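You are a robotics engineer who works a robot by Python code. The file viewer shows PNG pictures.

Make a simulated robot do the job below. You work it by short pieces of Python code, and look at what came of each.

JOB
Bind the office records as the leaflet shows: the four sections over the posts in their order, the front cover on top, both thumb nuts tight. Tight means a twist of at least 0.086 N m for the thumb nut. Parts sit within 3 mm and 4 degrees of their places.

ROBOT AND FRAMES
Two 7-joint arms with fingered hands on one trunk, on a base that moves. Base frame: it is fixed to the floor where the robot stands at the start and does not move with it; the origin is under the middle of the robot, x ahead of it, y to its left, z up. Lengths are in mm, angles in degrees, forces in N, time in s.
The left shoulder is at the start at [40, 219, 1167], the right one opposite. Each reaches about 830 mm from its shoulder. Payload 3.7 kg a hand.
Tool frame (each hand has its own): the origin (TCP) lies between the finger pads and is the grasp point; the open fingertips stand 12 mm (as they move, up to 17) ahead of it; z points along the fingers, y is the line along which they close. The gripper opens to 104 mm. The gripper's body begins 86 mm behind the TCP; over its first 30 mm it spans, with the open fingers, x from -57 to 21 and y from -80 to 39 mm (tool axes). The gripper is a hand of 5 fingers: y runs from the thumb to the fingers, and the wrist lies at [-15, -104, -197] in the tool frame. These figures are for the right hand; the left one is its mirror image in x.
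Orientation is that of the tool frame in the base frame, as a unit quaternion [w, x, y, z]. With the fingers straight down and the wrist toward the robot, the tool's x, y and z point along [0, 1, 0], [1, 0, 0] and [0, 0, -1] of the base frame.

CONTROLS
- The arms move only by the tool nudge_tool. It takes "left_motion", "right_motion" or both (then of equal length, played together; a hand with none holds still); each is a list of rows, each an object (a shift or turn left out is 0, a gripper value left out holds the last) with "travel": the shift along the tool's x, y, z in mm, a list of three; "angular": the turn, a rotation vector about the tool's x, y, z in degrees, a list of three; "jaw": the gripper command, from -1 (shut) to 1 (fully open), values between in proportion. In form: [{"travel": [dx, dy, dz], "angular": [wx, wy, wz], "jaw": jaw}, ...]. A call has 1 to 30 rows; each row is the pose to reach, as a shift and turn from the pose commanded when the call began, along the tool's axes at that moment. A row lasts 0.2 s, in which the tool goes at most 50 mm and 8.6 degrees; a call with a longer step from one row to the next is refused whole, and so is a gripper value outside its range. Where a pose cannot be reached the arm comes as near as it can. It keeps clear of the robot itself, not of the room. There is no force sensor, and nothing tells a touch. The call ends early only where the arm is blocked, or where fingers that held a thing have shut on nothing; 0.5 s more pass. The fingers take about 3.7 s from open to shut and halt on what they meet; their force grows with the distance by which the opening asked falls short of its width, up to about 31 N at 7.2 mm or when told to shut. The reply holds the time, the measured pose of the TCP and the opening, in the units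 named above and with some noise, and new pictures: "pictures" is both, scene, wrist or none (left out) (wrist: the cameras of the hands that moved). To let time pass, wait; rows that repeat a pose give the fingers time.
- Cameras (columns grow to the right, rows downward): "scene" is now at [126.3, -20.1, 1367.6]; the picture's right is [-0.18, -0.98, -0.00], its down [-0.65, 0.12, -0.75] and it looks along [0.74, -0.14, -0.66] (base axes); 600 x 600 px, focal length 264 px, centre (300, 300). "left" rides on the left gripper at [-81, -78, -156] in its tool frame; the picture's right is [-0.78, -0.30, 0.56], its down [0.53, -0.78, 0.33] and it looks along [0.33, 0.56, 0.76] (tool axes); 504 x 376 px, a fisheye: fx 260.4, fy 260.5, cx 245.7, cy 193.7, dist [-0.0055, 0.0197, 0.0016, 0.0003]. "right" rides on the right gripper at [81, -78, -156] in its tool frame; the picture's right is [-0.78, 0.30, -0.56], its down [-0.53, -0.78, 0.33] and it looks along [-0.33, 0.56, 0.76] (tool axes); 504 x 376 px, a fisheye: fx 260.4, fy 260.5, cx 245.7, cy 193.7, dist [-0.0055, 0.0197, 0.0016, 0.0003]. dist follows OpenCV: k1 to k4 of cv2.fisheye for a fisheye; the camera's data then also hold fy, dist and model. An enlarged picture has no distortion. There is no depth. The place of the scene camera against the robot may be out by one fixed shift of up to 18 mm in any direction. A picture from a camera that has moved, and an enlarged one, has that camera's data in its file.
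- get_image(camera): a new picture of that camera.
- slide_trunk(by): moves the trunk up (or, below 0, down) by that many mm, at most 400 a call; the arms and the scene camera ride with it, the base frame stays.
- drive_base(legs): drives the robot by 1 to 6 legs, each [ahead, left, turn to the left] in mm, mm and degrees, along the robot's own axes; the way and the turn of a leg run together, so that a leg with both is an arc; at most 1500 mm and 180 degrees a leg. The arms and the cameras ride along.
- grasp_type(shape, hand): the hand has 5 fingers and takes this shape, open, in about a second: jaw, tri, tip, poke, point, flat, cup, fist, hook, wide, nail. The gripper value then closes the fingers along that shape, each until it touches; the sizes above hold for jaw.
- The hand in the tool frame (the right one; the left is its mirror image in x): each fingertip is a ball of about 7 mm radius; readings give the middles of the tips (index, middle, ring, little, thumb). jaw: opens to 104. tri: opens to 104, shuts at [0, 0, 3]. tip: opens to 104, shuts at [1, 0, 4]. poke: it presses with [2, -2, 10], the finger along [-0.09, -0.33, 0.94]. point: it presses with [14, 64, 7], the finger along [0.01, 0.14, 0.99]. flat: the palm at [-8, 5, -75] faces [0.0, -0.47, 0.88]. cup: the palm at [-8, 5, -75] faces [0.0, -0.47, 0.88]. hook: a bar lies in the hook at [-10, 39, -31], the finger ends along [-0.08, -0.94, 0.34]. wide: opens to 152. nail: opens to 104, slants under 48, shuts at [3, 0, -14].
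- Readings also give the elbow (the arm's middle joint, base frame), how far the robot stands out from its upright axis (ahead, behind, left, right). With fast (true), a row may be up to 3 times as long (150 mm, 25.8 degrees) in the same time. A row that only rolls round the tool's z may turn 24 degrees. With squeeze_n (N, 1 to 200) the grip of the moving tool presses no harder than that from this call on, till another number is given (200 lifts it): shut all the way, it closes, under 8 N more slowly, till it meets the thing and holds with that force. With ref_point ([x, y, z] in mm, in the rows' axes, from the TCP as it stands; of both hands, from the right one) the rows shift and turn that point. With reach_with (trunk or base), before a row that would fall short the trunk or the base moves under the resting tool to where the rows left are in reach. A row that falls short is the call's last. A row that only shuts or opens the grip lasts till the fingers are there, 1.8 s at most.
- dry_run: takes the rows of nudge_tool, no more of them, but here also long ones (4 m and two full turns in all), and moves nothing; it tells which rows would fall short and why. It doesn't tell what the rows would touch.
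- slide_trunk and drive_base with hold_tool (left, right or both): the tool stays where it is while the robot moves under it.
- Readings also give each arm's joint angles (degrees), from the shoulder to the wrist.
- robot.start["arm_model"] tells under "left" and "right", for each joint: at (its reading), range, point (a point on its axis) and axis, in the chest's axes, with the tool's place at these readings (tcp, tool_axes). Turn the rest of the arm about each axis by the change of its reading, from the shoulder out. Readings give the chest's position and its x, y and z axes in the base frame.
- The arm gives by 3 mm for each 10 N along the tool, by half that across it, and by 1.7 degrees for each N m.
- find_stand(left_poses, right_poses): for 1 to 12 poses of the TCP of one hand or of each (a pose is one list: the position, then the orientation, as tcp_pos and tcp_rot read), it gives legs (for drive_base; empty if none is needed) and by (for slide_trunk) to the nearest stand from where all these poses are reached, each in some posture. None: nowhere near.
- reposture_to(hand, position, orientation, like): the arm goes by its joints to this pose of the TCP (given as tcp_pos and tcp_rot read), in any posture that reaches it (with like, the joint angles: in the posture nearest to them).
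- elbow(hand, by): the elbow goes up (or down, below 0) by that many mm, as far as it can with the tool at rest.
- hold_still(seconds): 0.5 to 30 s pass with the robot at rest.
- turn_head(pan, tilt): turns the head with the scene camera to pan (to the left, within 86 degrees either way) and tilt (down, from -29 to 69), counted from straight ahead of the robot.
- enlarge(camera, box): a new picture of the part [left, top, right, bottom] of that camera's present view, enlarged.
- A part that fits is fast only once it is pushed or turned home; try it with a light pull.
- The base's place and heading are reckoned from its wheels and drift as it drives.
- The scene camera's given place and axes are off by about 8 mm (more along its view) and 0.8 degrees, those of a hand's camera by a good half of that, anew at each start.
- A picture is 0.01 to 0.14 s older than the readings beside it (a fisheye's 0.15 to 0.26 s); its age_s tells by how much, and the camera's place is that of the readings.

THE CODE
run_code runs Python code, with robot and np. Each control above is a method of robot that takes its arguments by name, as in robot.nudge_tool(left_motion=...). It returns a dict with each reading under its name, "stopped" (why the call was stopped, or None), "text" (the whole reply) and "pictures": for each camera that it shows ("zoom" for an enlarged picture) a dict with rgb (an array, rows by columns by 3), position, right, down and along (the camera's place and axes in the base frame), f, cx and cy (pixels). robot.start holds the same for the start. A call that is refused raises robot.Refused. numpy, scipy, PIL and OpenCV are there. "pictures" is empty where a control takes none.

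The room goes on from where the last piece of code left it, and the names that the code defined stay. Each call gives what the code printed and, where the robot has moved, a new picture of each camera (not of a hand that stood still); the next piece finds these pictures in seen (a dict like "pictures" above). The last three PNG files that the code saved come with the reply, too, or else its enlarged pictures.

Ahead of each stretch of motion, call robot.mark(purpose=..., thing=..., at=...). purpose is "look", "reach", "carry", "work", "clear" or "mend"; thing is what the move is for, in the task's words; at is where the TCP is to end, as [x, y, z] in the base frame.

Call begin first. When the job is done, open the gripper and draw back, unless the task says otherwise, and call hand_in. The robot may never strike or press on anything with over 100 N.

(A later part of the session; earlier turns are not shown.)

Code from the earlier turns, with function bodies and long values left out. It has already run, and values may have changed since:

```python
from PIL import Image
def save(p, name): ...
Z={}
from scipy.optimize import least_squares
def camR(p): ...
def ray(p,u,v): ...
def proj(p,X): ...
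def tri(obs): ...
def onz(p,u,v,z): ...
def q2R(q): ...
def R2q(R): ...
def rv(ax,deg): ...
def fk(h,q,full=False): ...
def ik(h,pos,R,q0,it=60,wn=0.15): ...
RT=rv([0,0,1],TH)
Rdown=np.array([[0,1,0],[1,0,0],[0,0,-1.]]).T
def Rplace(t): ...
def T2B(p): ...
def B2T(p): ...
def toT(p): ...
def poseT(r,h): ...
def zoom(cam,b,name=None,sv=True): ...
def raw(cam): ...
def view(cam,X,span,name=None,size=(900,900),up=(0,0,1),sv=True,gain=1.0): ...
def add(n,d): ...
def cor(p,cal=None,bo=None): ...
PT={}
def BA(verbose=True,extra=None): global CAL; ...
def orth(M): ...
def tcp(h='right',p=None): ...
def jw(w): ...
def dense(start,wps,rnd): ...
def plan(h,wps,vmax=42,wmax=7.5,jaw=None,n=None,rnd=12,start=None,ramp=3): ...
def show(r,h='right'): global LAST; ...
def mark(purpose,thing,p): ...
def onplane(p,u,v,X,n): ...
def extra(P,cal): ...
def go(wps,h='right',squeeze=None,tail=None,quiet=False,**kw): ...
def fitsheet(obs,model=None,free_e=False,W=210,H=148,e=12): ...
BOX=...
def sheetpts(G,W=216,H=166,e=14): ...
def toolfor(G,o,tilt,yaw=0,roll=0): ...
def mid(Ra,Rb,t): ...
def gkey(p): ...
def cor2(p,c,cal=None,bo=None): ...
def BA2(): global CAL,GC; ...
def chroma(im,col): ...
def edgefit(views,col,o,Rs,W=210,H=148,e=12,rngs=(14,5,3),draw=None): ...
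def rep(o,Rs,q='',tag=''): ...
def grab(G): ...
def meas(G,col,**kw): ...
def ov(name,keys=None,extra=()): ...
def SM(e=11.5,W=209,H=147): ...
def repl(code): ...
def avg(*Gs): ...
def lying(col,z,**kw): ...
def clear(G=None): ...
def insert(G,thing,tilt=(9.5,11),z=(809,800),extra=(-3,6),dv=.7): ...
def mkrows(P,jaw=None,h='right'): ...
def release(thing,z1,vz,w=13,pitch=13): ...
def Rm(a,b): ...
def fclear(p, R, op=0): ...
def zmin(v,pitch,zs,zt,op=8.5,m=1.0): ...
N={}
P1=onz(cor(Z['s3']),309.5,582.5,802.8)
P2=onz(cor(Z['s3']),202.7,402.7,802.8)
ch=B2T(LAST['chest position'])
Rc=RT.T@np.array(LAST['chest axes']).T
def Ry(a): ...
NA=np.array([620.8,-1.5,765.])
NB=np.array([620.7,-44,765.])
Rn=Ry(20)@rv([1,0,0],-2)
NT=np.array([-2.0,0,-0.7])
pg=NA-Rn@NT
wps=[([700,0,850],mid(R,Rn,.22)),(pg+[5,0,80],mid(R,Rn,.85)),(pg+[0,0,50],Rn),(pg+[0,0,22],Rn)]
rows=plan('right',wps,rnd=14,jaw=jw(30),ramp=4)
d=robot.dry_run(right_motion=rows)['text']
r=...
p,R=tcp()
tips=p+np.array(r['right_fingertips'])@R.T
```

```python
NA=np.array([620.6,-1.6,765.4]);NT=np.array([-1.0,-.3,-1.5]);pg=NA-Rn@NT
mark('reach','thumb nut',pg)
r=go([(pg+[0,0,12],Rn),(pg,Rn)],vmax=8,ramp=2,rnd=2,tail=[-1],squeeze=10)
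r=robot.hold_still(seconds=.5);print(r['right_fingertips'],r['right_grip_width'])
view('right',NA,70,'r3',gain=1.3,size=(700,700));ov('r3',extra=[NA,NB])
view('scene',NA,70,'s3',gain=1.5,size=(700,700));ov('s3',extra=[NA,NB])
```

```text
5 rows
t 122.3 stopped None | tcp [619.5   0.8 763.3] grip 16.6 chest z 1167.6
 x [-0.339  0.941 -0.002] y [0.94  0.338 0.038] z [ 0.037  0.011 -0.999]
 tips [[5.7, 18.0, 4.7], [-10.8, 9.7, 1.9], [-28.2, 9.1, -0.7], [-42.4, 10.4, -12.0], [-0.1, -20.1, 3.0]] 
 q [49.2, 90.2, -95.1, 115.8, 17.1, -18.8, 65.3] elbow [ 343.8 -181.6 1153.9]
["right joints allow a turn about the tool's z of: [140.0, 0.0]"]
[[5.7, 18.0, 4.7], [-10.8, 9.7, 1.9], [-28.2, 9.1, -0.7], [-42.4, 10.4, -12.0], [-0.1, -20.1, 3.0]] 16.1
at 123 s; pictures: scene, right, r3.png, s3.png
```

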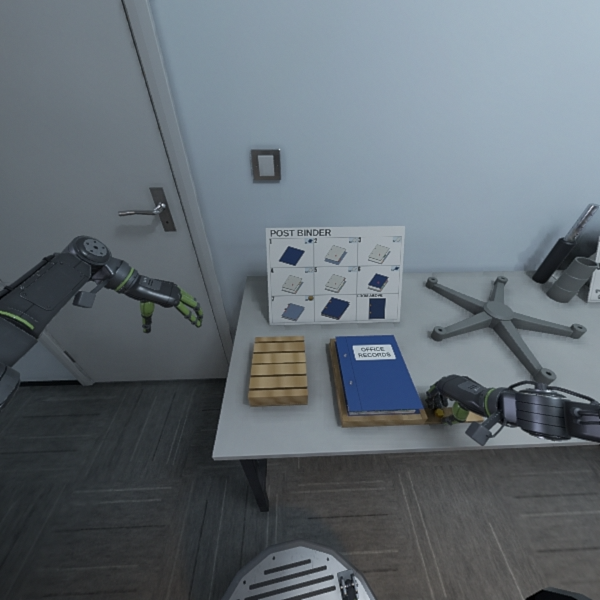

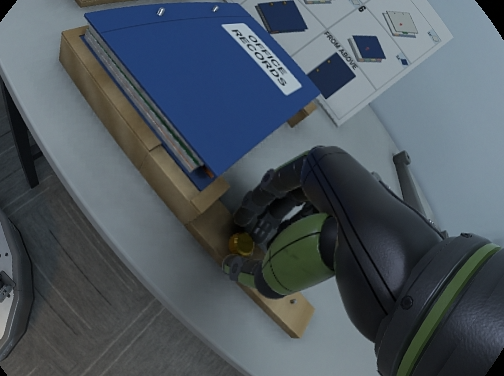

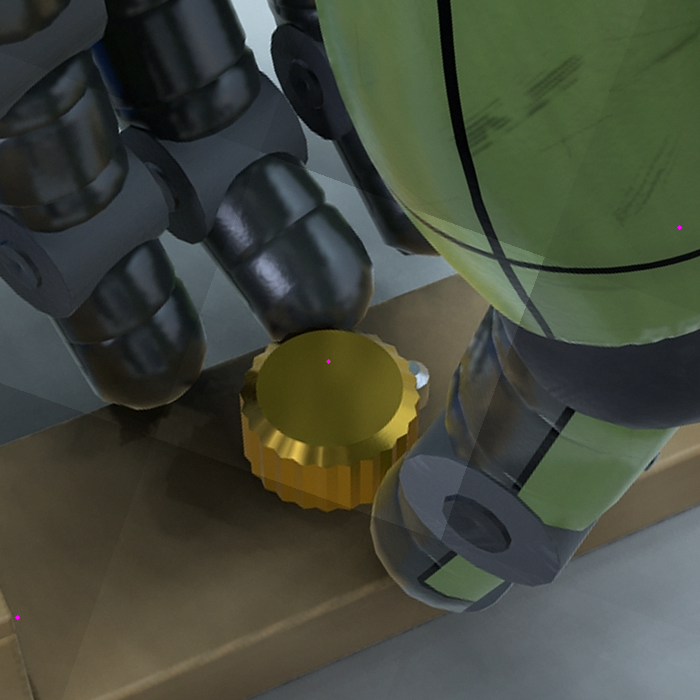

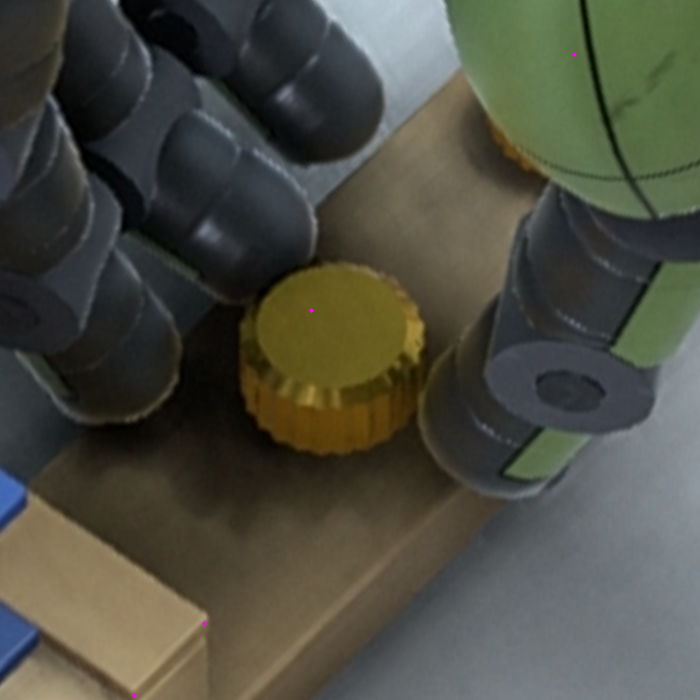

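```python
p,R=tcp()
mark('carry','thumb nut',p+[0,0,3])
r=go([(p+[0,0,3],R)],vmax=3,ramp=1,tail=[-1,-1])
view('right',NA,70,'r3',gain=1.3,size=(700,700));ov('r3',extra=[NA,NB])
view('scene',NA,70,'s3',gain=1.5,size=(700,700));ov('s3',extra=[NA,NB])
```

```text
4 rows
t 124.1 stopped None | tcp [621.1   1.1 765.7] grip 13.0 chest z 1167.6
 x [-0.342  0.94  -0.001] y [0.939 0.342 0.039] z [ 0.037  0.013 -0.999]
 tips [[6.3, 10.9, 3.7], [-11.5, 11.4, 4.0], [-27.0, 7.7, 0.3], [-43.2, 10.1, -12.3], [-0.1, -14.7, 2.8]] 
 q [49.4, 90.5, -94.8, 116.1, 18.2, -18.7, 64.0] elbow [ 345.  -185.3 1153.3]
["right joints allow a turn about the tool's z of: [140.0, 0.0]"]
at 124 s; pictures: scene, right, r3.png, s3.png
```

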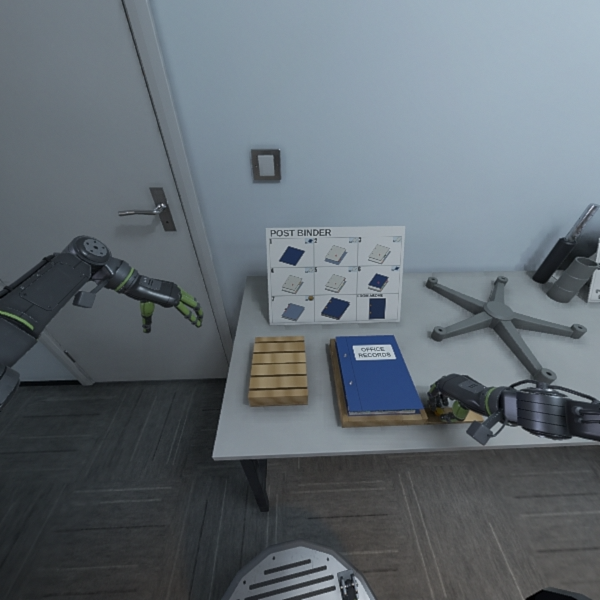

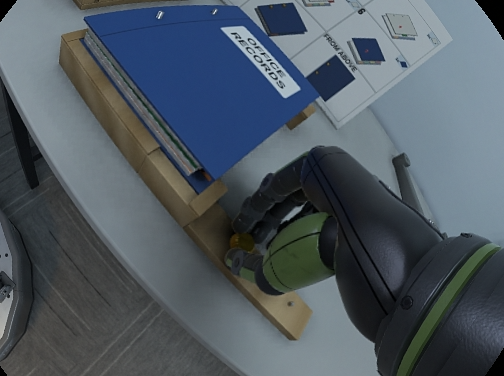

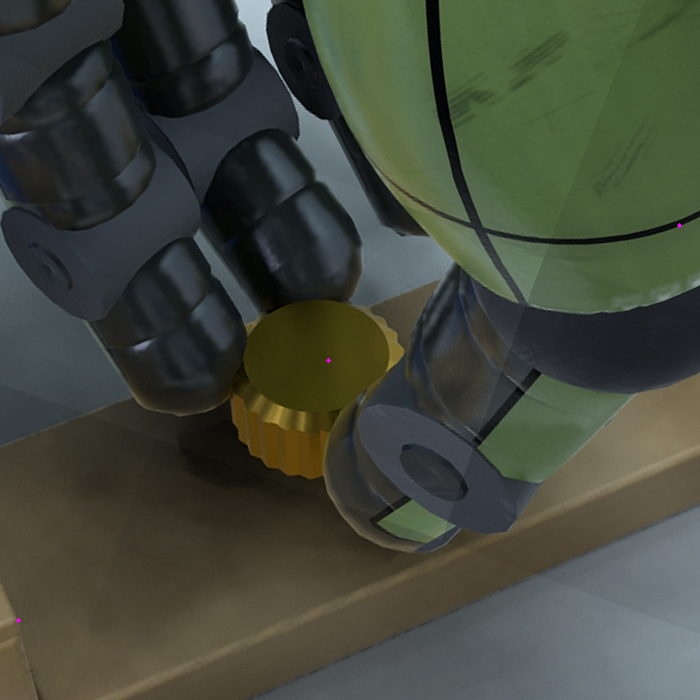

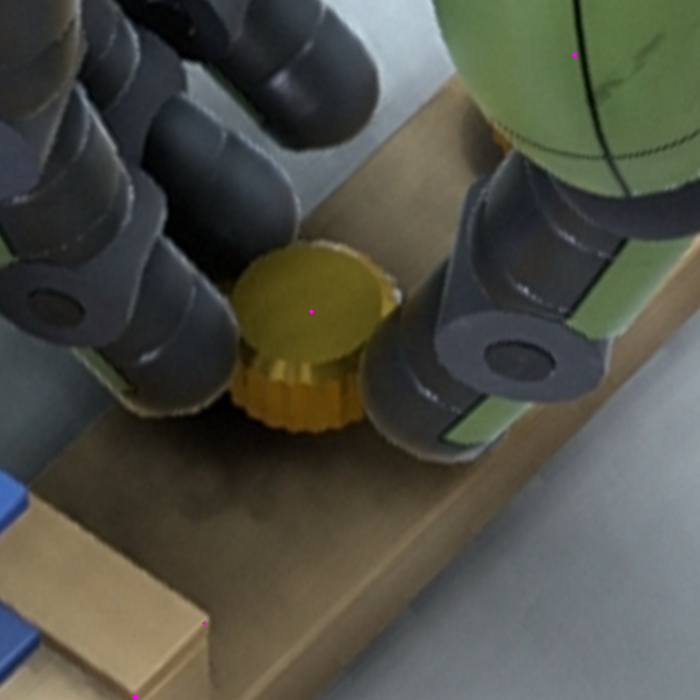

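```python
p,R=tcp()
for k,a,b in [('nut',(316,354),(309,303)),('idx',(177,350),(172,352)),('mid',(295,250),(235,207)),('th',(403,475),(433,390))]:
    X,e=tri([(cor(Z['r3']),*a),(cor(Z['s3']),*b)]);print(k,X,R.T@(X-p),e)
view('left',NA,70,'l3',gain=1.5,size=(700,700));
```

```text
nut [619.3   0.3 769.5] [-0.2 -1.8 -3.9] [0.2, 0.2]
idx [627.   12.3 767.7] [ 8.5  9.4 -1.7] [0.0, 0.0]
mid [632.   -3.5 770.5] [-8.   8.9 -4.5] [0.4, 0.4]
th [605.9  -2.7 763.6] [  1.6 -15.7   1.5] [0.1, 0.1]
at 124 s; pictures: l3.png
```

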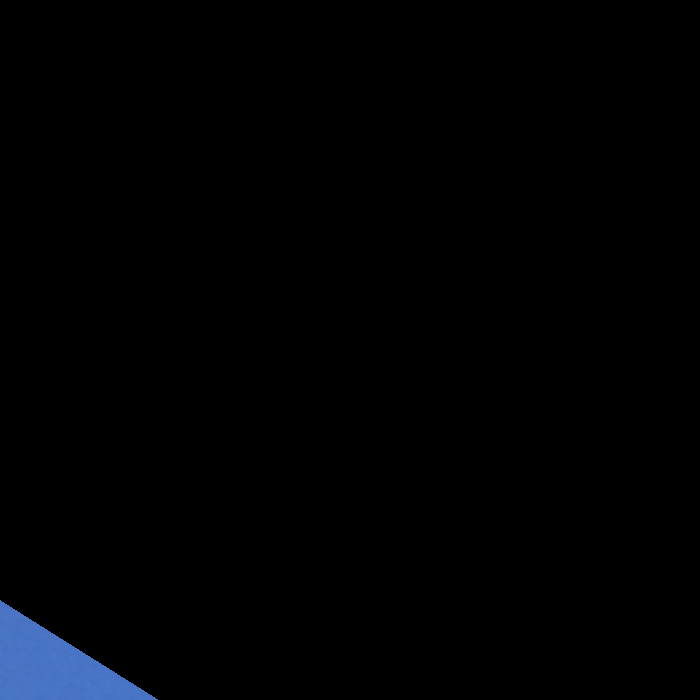

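```python
def Rn_(a): return Ry(a)@rv([1,0,0],-2)
NT=np.array([-1.7,-.4,-1.1])
def nutpose(P,z,a): return (np.array([P[0],P[1],z])-Rn_(a)@NT,Rn_(a))
wps=[(p+[0,0,25],R),(p+[3,10,70],Rn_(20)),([660,130,850],Rn_(55)),nutpose(P1,845,135),nutpose(P1,830,160)]
rows=plan('right',wps,rnd=12,ramp=4);clear();print(len(rows))
d=robot.dry_run(right_motion=rows)['text'];print(d)
if d.startswith('every row'):
    mark('carry','thumb nut',wps[-1][0])
    r=go(wps,rnd=12,ramp=4)
    r=robot.hold_still(seconds=.5)
    view('right',P1+[0,0,15],80,'r3',gain=1.3,size=(800,800));ov('r3',['post1'],extra=[P1])
    view('scene',P1+[0,0,15],80,'s3',gain=1.6,size=(800,800));ov('s3',['post1'],extra=[P1])
    view('left',P1+[0,0,15],80,'l3',gain=1.6,size=(800,800));ov('l3',['post1'],extra=[P1])
```

```text
['strip 0', 'tray 15', 'stack 21', 'stack 31', 'stack 33', 'stack 36', 'stack 39', 'stack 41', 'stack 41', 'stack 40', 'stack 40', 'stack 39', 'p1 38', 'p1 37', 'p1 36', 'p1 36', 'p1 36', 'stack 36', 'p1 34', 'p1 31', 'stack 27', 'stack 23', 'stack 21', 'stack 20']
24
every row is in reach
right fingertips at the last pose, as now bent (base frame): [[680.0, -147.0, 826.0], [693.0, -136.0, 826.0], [708.0, -127.0, 829.0], [718.0, -116.0, 841.0], [702.0, -162.0, 826.0]]
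24 rows
t 129.4 stopped None | tcp [682.7 200.9 828.9] grip 9.1 chest z 1167.5
 x [-0.346 -0.938 -0.002] y [-0.938  0.346  0.03 ] z [-0.027  0.012 -1.   ]
 tips [[6.4, 9.7, 3.8], [-11.0, 9.6, 3.1], [-27.7, 4.9, -0.2], [-42.3, 7.0, -11.7], [0.4, -16.0, 3.2]] 
 q [69.9, 36.5, -82.3, 71.2, 110.3, -98.8, -117.4] elbow [ 564.2   -7.5 1079.9]
["right joints allow a turn about the tool's z of: [260.0, -70.0]"]
at 130 s; pictures: scene, right, r3.png, s3.png, l3.png
```

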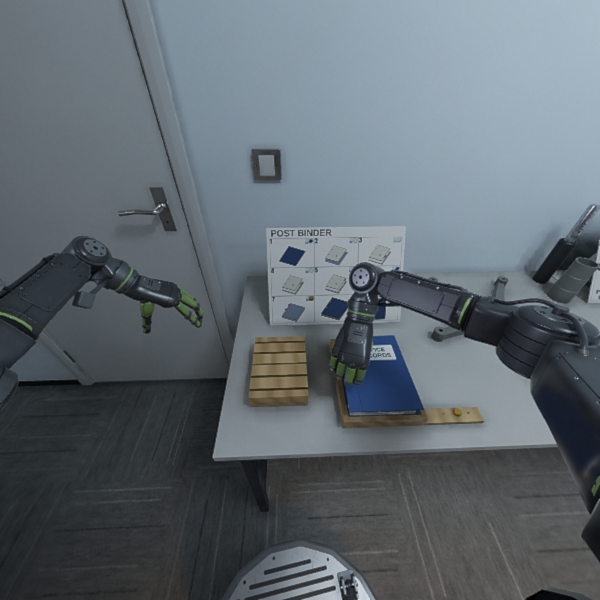

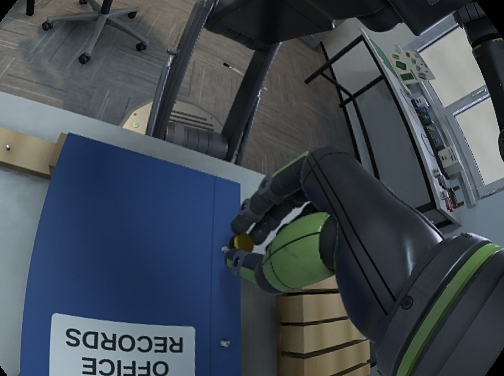

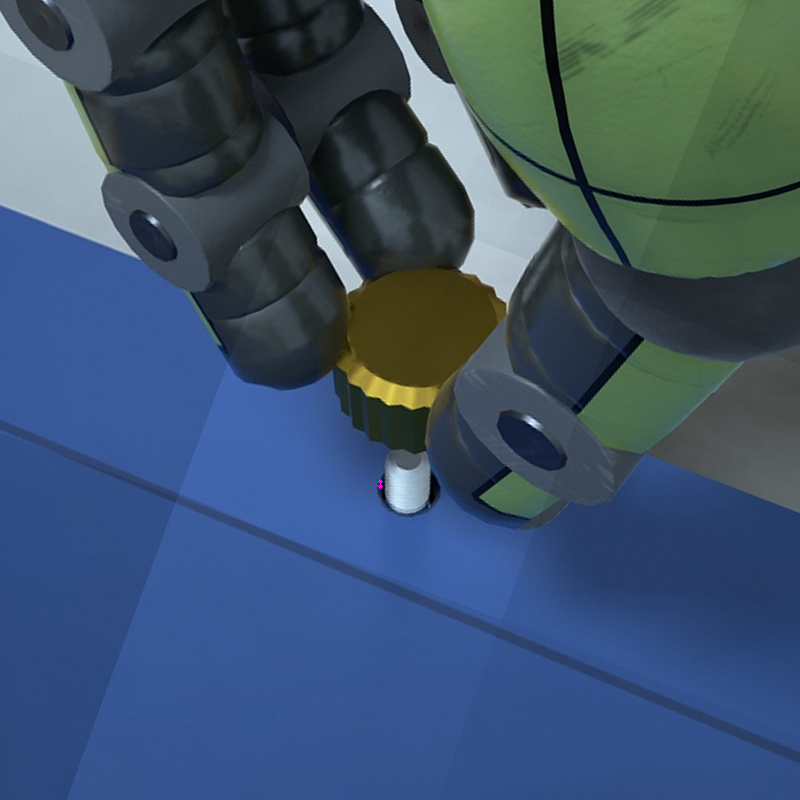

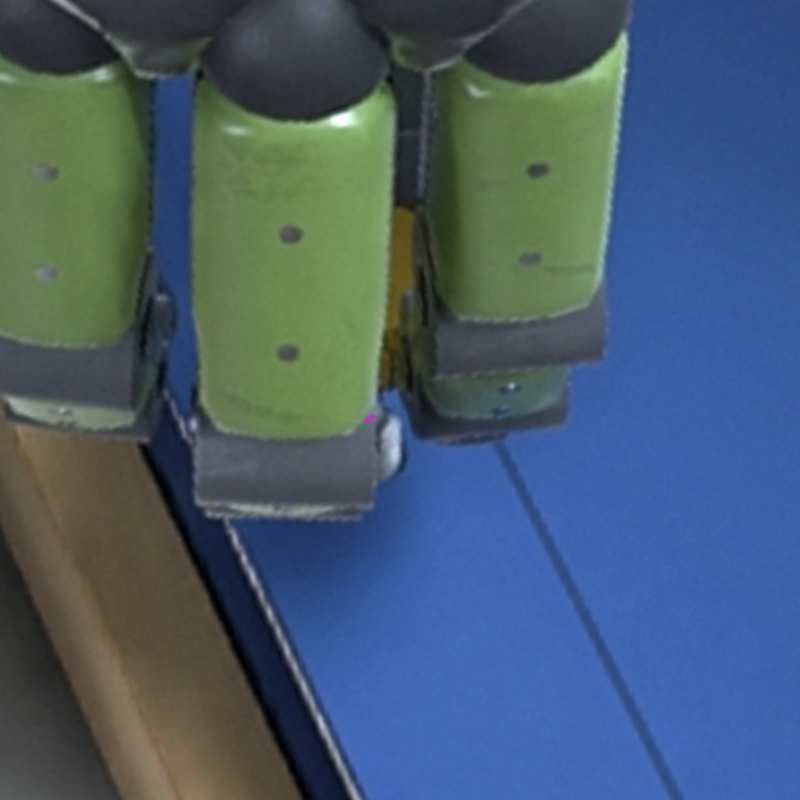

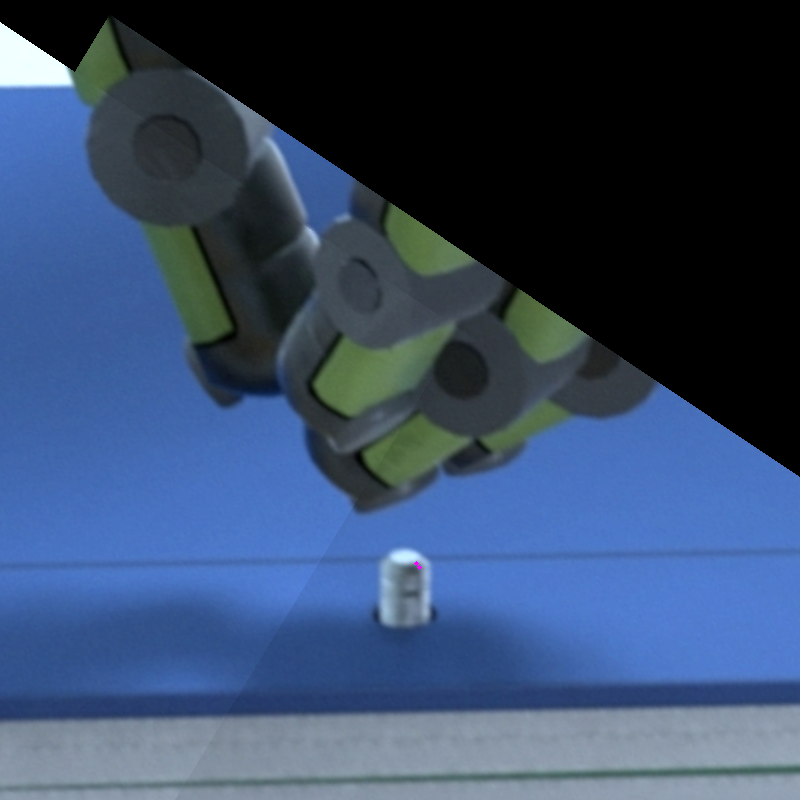

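```python
p,R=tcp()
view('right',p+R@NT+[0,0,-6],40,'r5',gain=1.8,size=(800,800))
view('right',(P1+P2)/2,120,'r6',gain=1.3,size=(1200,500),up=(0,1,0));
```

```text
at 130 s; pictures: r5.png, r6.png
```

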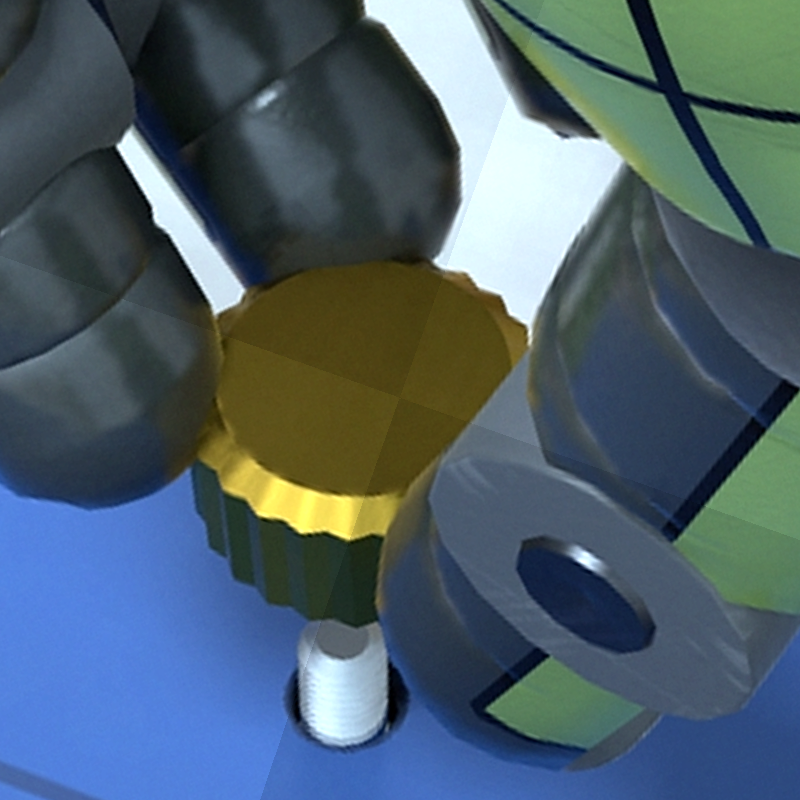

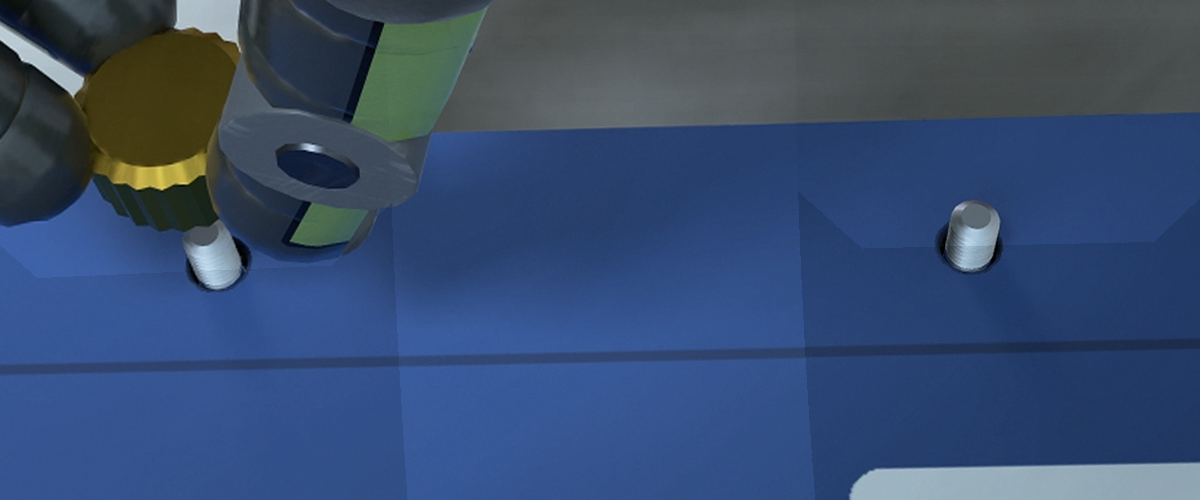

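```python
def fitcircle(v,uv,rad,c0):
    v=cor(v);rs=[ray(v,*a) for a in uv]
    def f(x):
        n=np.array([x[3],x[4],1]);n/=np.linalg.norm(n)
        return [np.linalg.norm(o+d*((x[:3]-o)@n)/(d@n)-x[:3])-rad for o,d in rs]
    s=least_squares(f,np.r_[c0,0,0]);n=np.array([s.x[3],s.x[4],1]);return s.x[:3],n/np.linalg.norm(n),np.abs(s.fun).max()
uv=[(218,385),(226,345),(258,297),(320,268),(385,262),(440,275),(485,302),(508,340),(512,365),(405,489),(370,495),(320,490),(270,470),(235,437),(220,405)]
for rad in (7.3,7.4,7.5):
    c,n,e=fitcircle(Z['r5'],uv,rad,p);print(rad,c,R.T@(c-p),'tilt',np.degrees(n[:2]),np.degrees((R.T@n)[:2]),round(e,2))
for z in (802,802.8,804):
    a=onz(cor(Z['r6']),202,232,z);b=onz(cor(Z['r6']),976,216,z);print(z,a,b,np.linalg.norm(a-b),onz(cor(Z['r5']),342,636,z))
print(onz(cor(Z['r6']),218.5,263,797),onz(cor(Z['r6']),969.5,244,797))
```

```text
7.3 [685.4 200.1 831.7] [ 0.  -2.7 -2.8] tilt [-2.4 -0. ] [0.7 4. ] 0.13
7.4 [684.7 201.6 829.6] [-1.1 -1.6 -0.7] tilt [-2.4 -0. ] [0.7 4. ] 0.14
7.5 [684.1 203.  827.4] [-2.2 -0.6  1.5] tilt [-2.4 -0. ] [0.7 4. ] 0.14
802 [682.2 203.4 802. ] [762.6 203.  802. ] 80.37401253961464 [682.4 203.3 802. ]
802.8 [682.4 203.  802.8] [762.4 202.5 802.8] 80.02472025408329 [682.6 202.8 802.8]
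804 [682.7 202.2 804. ] [762.2 201.8 804. ] 79.50078182578622 [682.9 202.1 804. ]
[682.9 202.5 797. ] [762.4 202.6 797. ]
at 130 s; pictures: none, as the robot has not moved
```

```python
c,n,e=fitcircle(Z['r5'],uv,7.4,p);NT=R.T@(c-p);NN=R.T@n
def level(R,NN):
    n=R@NN;ax=np.cross(n,[0,0,1]);return rv(ax,np.degrees(np.arcsin(np.linalg.norm(ax))))@R
R1=level(R,NN);Q1=np.array([682.6,202.8,802.8]);Q2=np.array([762.4,202.5,802.8])
tg=(Q1+[0,0,15]-R1@NT,R1)
mark('carry','thumb nut',tg[0])
r=go([tg],vmax=5,wmax=1.5,ramp=2)
r=robot.hold_still(seconds=.5);p,R=tcp();print(r['right_fingertips'])
view('right',p+R@NT+[0,0,-6],40,'r5',gain=1.8,size=(800,800));ov('r5',['post2'],extra=[p+R@NT+7.4*np.array([np.cos(a),np.sin(a),0]) for a in np.arange(0,6.28,.3)])
view('right',(Q1+Q2)/2,120,'r6',gain=1.3,size=(1200,500),up=(0,1,0));ov('r6',['post2'],extra=[Q2])
view('left',P1+[0,0,10],60,'l3',gain=1.6,size=(600,600));print(p+R@NT)
```

```text
4 rows
t 131.1 stopped None | tcp [680.  203.3 817.9] grip 10.5 chest z 1167.5
 x [-0.349 -0.937  0.011] y [-0.934  0.349  0.071] z [-0.07   0.015 -0.997]
 tips [[6.4, 9.7, 3.8], [-10.9, 8.5, 1.4], [-27.7, 4.9, -0.2], [-42.3, 7.0, -11.7], [-0.1, -16.0, 3.1]] 
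 q [68.6, 34.5, -82.5, 67.2, 111.0, -99.9, -118.9] elbow [ 562.6    2.5 1071.2]
["right joints allow a turn about the tool's z of: [260.0, -70.0]"]
[[6.4, 9.7, 3.8], [-10.9, 8.5, 1.4], [-27.7, 4.9, -0.2], [-42.3, 7.0, -11.7], [-0.1, -16.0, 3.1]]
[682.  203.8 818.6]
at 132 s; pictures: scene, right, r5.png, r6.png, l3.png
```

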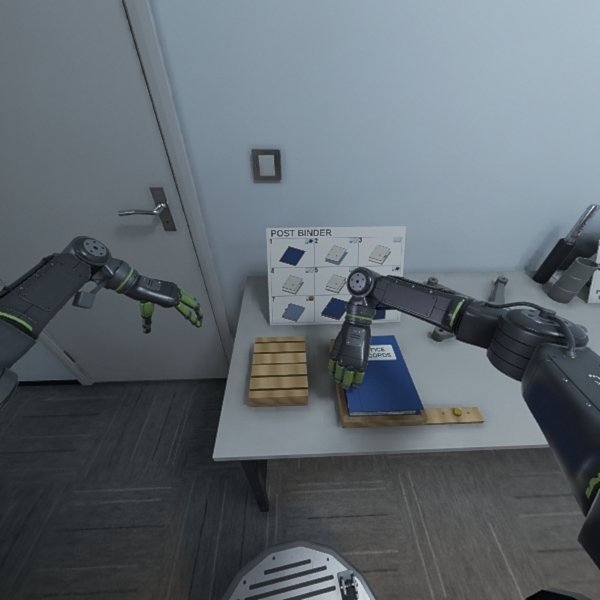

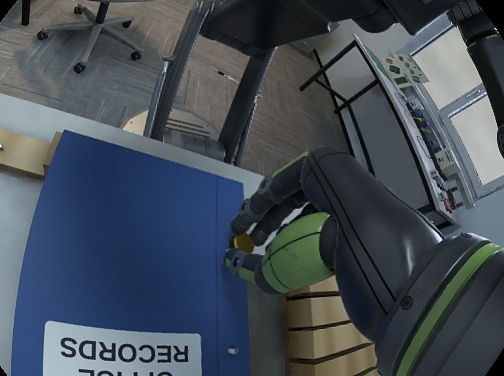

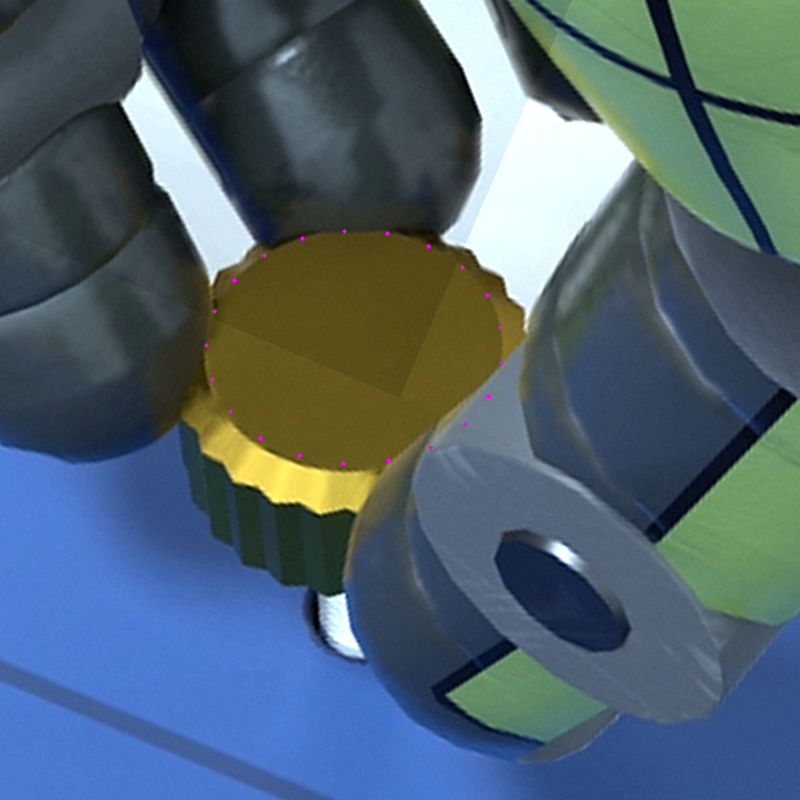

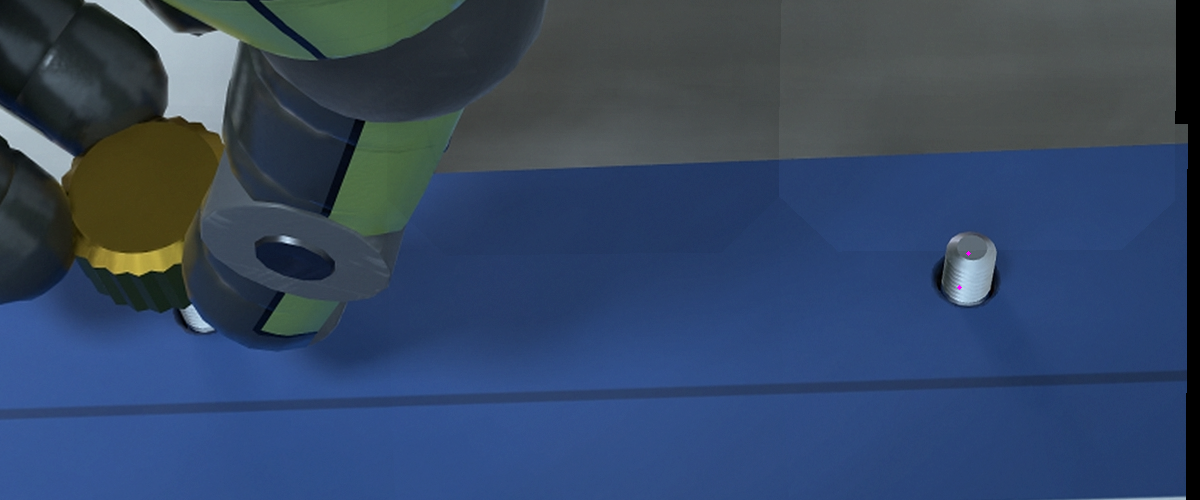

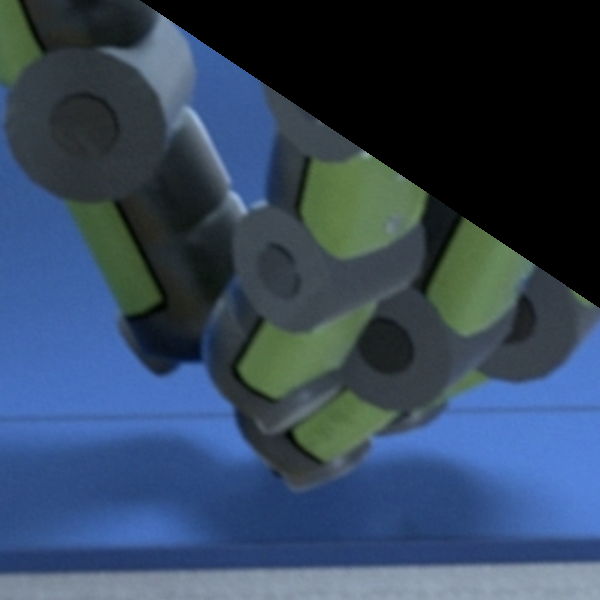

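```python
uv=[(206,345),(215,305),(240,272),(300,238),(350,230),(400,236),(445,255),(485,295),(502,345),(498,372),(380,467),(340,470),(290,461),(250,439),(220,403)]
c,n,e=fitcircle(Z['r5'],uv,7.4,p);print(c,R.T@(c-p),'tilt',np.degrees(n[:2]),np.degrees((R.T@n)[:2]),round(e,2),'bottom',c-13*n)
print(onz(cor(Z['r6']),971,247,802.8),onz(cor(Z['r6']),966,279,797))
v=cor(Z['r5']);pts_=np.array([onz(v,*a,797) for a in [(304,605),(309,628),(325,648),(345,659),(362,661)]]);print(pts_)
s=least_squares(lambda x:np.linalg.norm(pts_[:,:2]-x,axis=1)-3.45,[682.6,203]);print(s.x)
```

```text
[682.  203.5 818.7] [-0.9 -1.7 -0.8] tilt [ 0.7 -2.3] [2.5 2.6] 0.07 bottom [681.9 204.  805.8]
[762.8 203.2 802.8] [762.7 203.  797. ]
[[679.8 201.7 797. ]
 [680.7 200.4 797. ]
 [682.  199.7 797. ]
 [683.3 199.5 797. ]
 [684.2 199.8 797. ]]
[683. 203.]
at 132 s; pictures: none, as the robot has not moved
```

```python
NT=R.T@(c-p);NN=(NN+2*R.T@n);NN/=np.linalg.norm(NN);R1=level(R,NN);Q1=np.array([683.0,203.2,802.8])
P=[(Q1+[0,0,z]-R1@NT,R1) for z in (15,14,12.5,11,9.7,9)]
mark('carry','thumb nut',P[-1][0])
r=robot.nudge_tool(right_motion=mkrows(P));show(r)
p,R=tcp()
def nutview(name='r5'):
    p,R=tcp()
    view('right',p+R@NT+[0,0,-6],40,name,gain=1.8,size=(800,800));ov(name,['post2'],extra=[p+R@NT+7.4*np.array([np.cos(a),np.sin(a),0]) for a in np.arange(0,6.28,.3)]);print('nut if rigid',p+R@NT)
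nutview()
view('scene',P1+[0,0,8],50,'s3',gain=1.6,size=(500,500));
```

```text
t 133.2 stopped None | tcp [680.8 200.9 810.9] grip 8.8 chest z 1167.5
 x [-0.347 -0.937  0.033] y [-0.936  0.348  0.056] z [-0.064 -0.011 -0.998]
 tips [[6.4, 9.7, 3.8], [-11.1, 9.2, 3.3], [-27.7, 4.9, -0.2], [-42.3, 7.0, -11.7], [-0.1, -16.0, 3.1]] 
 q [68.4, 33.6, -83.0, 66.4, 109.7, -99.8, -118.5] elbow [ 562.8    6.2 1069.1]
["right joints allow a turn about the tool's z of: [260.0, -70.0]"]
nut if rigid [682.7 201.1 811.6]
at 133 s; pictures: scene, right, r5.png, s3.png
```

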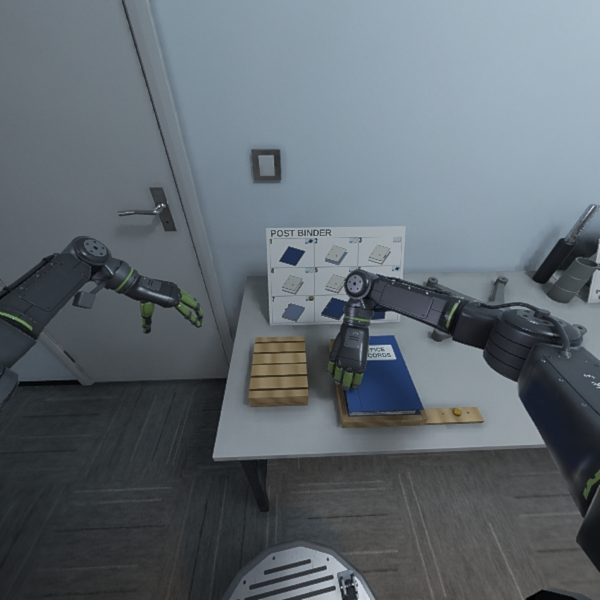

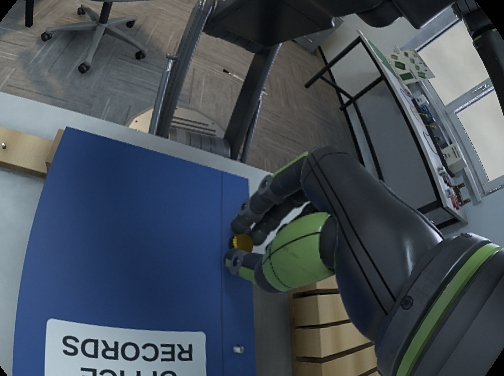

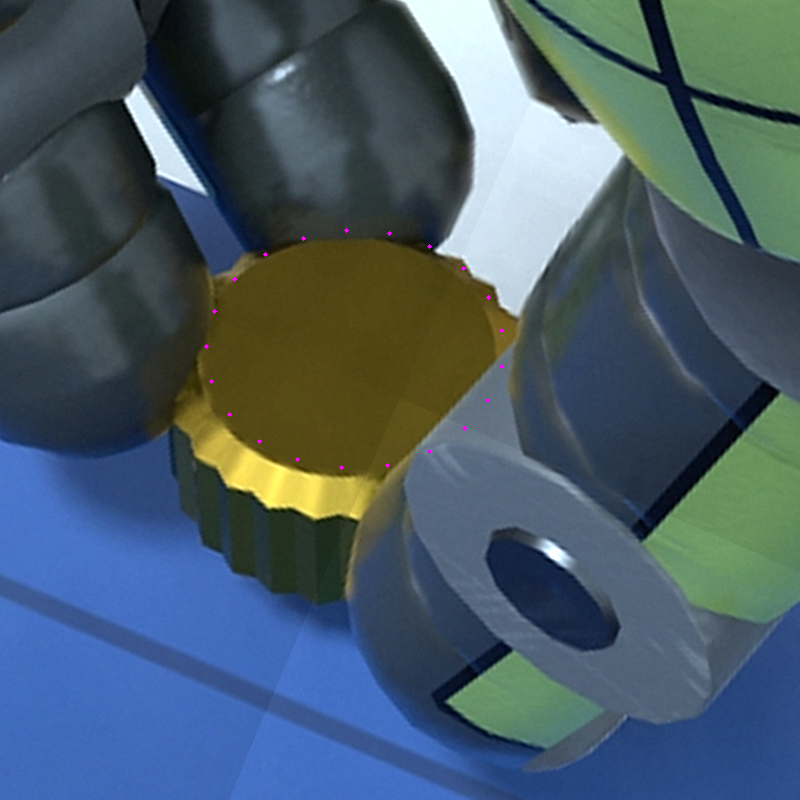

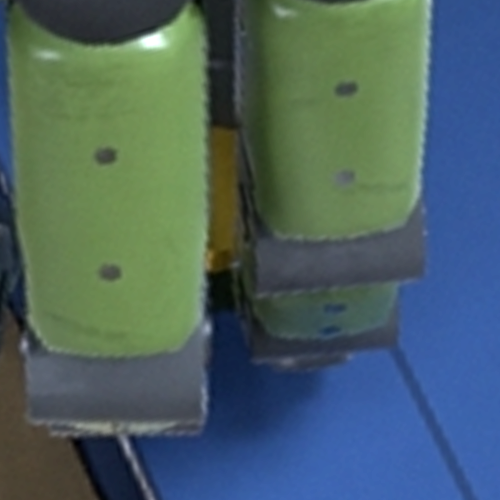

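```python
view('right',(Q1+Q2)/2,120,'r6',gain=1.3,size=(1200,500),up=(0,1,0));ov('r6',['post2'],extra=[Q2])
uv=[(200,360),(208,320),(238,278),(300,245),(350,238),(400,245),(440,264),(478,302),(495,350),(370,476),(335,477),(285,467),(245,445),(214,410)]
c,n,e=fitcircle(Z['r5'],uv,7.4,p);print(c,R.T@(c-p),'tilt',np.degrees(n[:2]),round(e,2))
```

```text
[682.3 201.1 810.6] [-0.8 -1.4  0.2] tilt [ 0.2 -0.9] 0.03
at 133 s; pictures: r6.png
```

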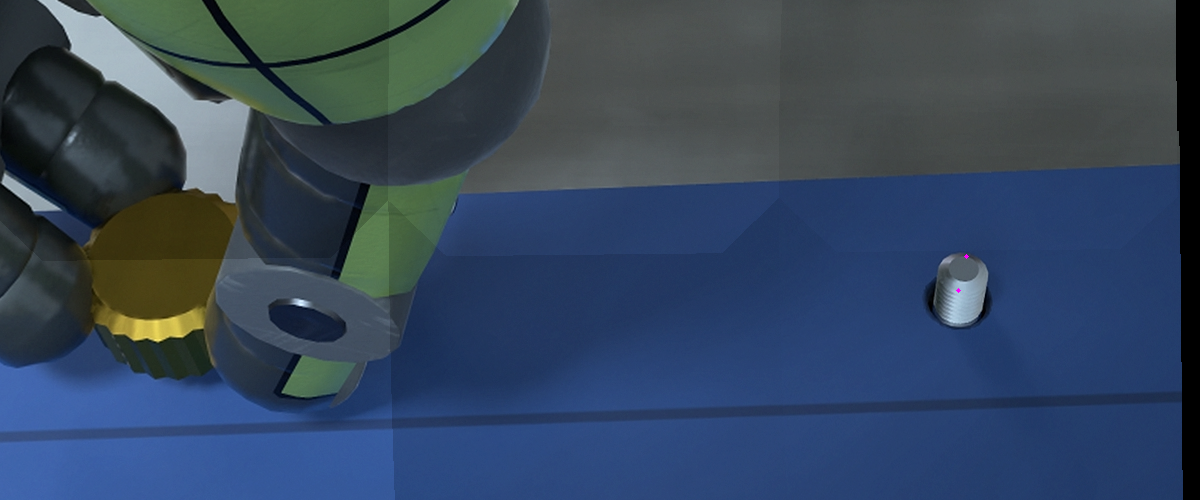

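```python
AX=np.array([-1.6,-1.6,0.])
def twist(deg,dz=0,squeeze=None,jaw=None,step=8.3,shift=(0,0)):
    p,R=tcp();c=p+R@AX;n=1
    prof=lambda n: np.minimum(1,np.minimum(np.arange(1,n+1),np.arange(n,0,-1))/2)
    while prof(n).sum()*step<abs(deg): n+=1
    s=np.cumsum(prof(n));s/=s[-1];P=[]
    for t in s:
        Rq=rv([0,0,1],-deg*t)@R;P.append((c+np.array([shift[0],shift[1],dz])*t-Rq@AX,Rq))
    a={'right_motion':mkrows(P,jaw)}
    if squeeze: a['squeeze_n']=squeeze
    r=robot.nudge_tool(**a);show(r);p,R=tcp();print('yaw %.1f'%np.degrees(np.arctan2(R[1,1],R[0,1])),'axis (nominal mount)',p+R@(AX+[1.8,.9,.7]));return r
TV=[]
def toolview():
    p,R=tcp();v=view('right',p+R@[-1,-1,5],34,'tv',gain=1.8,size=(600,600),up=-R[:,2],sv=False);TV.append(v)
    Image.fromarray(np.hstack([t['rgb'] for t in TV[-2:]])).save('tv.png')
toolview();print(p+R@(AX+[1.8,.9,.7]))
mark('work','thumb nut',p)
r=twist(110,dz=-.5,squeeze=14)
toolview()
view('left',P1+[0,0,5],60,'l3',gain=1.6,size=(600,600));
view('scene',P1+[0,0,8],60,'s3',gain=1.6,size=(600,600));
```

```text
[681.3 200.4 810.2]
t 136.6 stopped None | tcp [681.4 202.6 811.7] grip 7.7 chest z 1167.0
 x [-0.761  0.648  0.035] y [0.649 0.759 0.054] z [ 0.009  0.064 -0.998]
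 tips [[6.4, 7.6, 3.9], [-12.4, 8.8, 2.9], [-27.7, 4.9, -0.2], [-42.3, 7.0, -11.7], [0.0, -14.5, 3.2]] 
 q [57.2, 64.5, -82.7, 112.8, 60.8, -35.1, 13.9] elbow [ 457.  -125.9 1086.2]
["right joints allow a turn about the tool's z of: [150.0, -180.0]"]
yaw 49.5 axis (nominal mount) [680.8 202.3 810.9]
at 137 s; pictures: scene, right, tv.png, l3.png, s3.png
```

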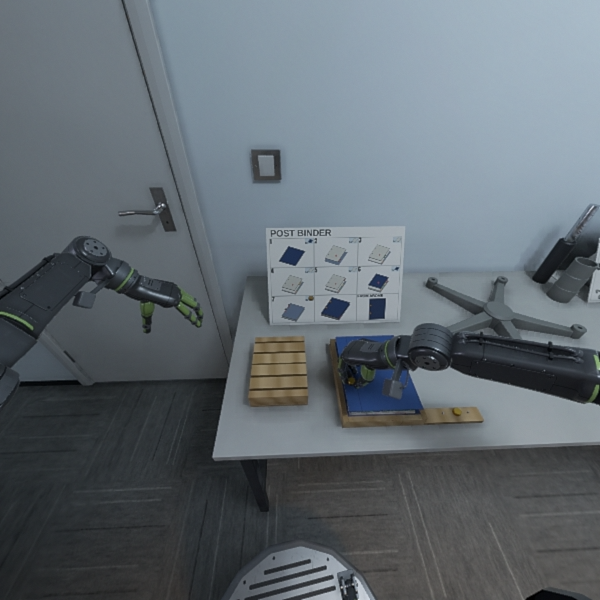

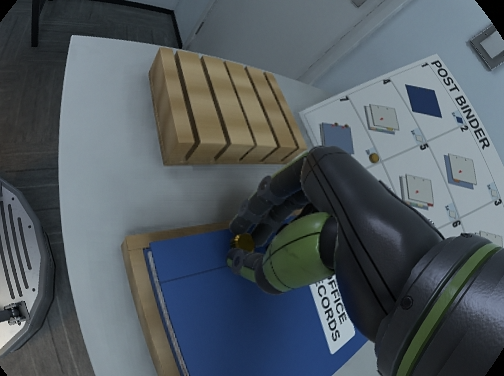

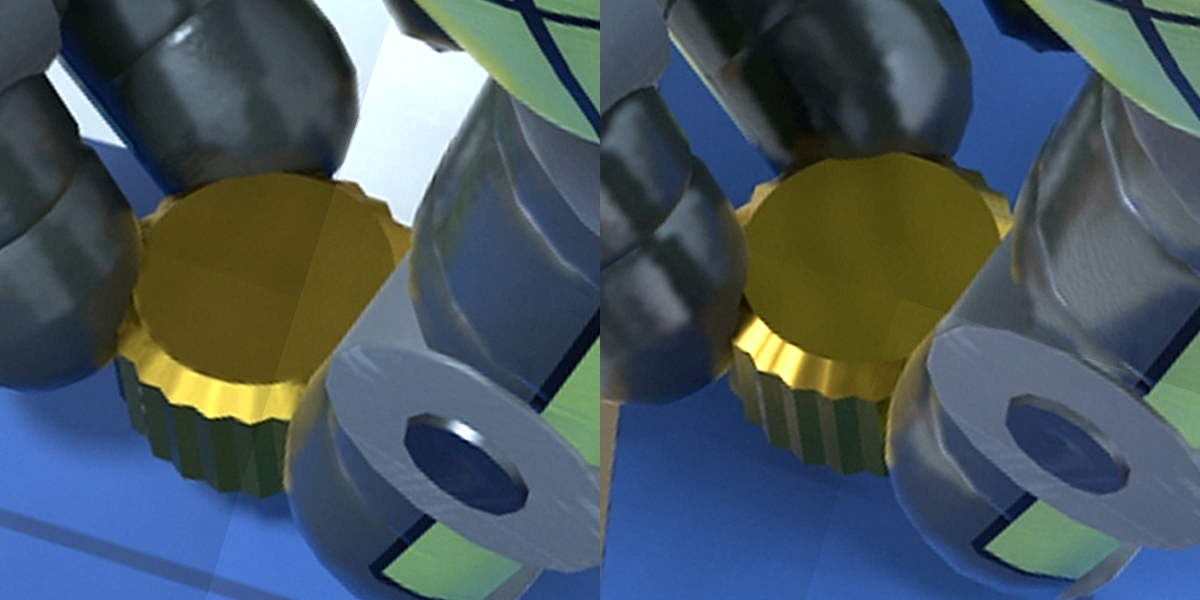

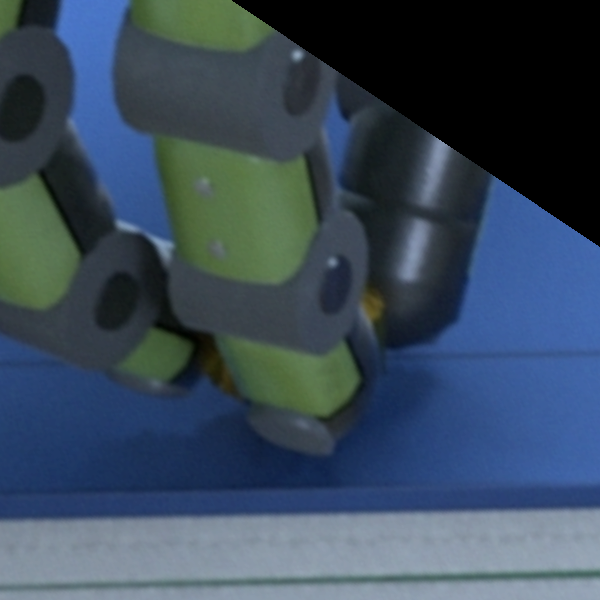

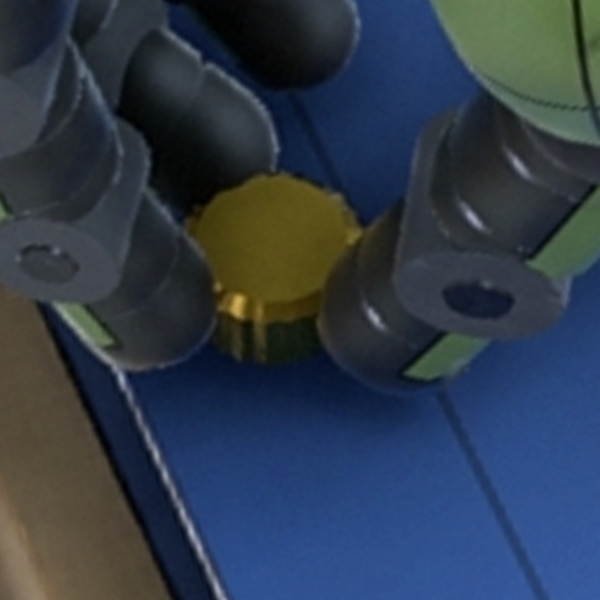

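```python
def onaxis(v,uv,P):
    o,d=ray(cor(v),*uv);t=((np.array(P[:2])-o[:2])@d[:2])/(d[:2]@d[:2]);return o+t*d
print('nut top',onaxis(Z['s3'],(273,237),P1))
r=twist(110,dz=-.8,shift=(0,-.8))
toolview()
view('left',P1+[0,0,5],60,'l3',gain=1.6,size=(600,600));
```

```text
nut top [681.5 198.1 810.2]
t 140.2 stopped None | tcp [681.6 198.1 810.9] grip 9.5 chest z 1166.1
 x [0.867 0.497 0.029] y [ 0.494 -0.867  0.062] z [ 0.056 -0.04  -0.998]
 tips [[6.0, 9.0, 3.6], [-11.1, 8.2, 1.8], [-27.7, 4.9, -0.2], [-42.3, 7.0, -11.7], [0.2, -15.9, 2.5]] 
 q [61.7, 34.0, -87.5, 108.1, 36.3, -115.4, 138.7] elbow [ 550.     1.2 1037.8]
["right joints allow a turn about the tool's z of: [30.0, -120.0]"]
yaw -60.3 axis (nominal mount) [681.5 198.8 810.1]
at 140 s; pictures: scene, right, tv.png, l3.png
```

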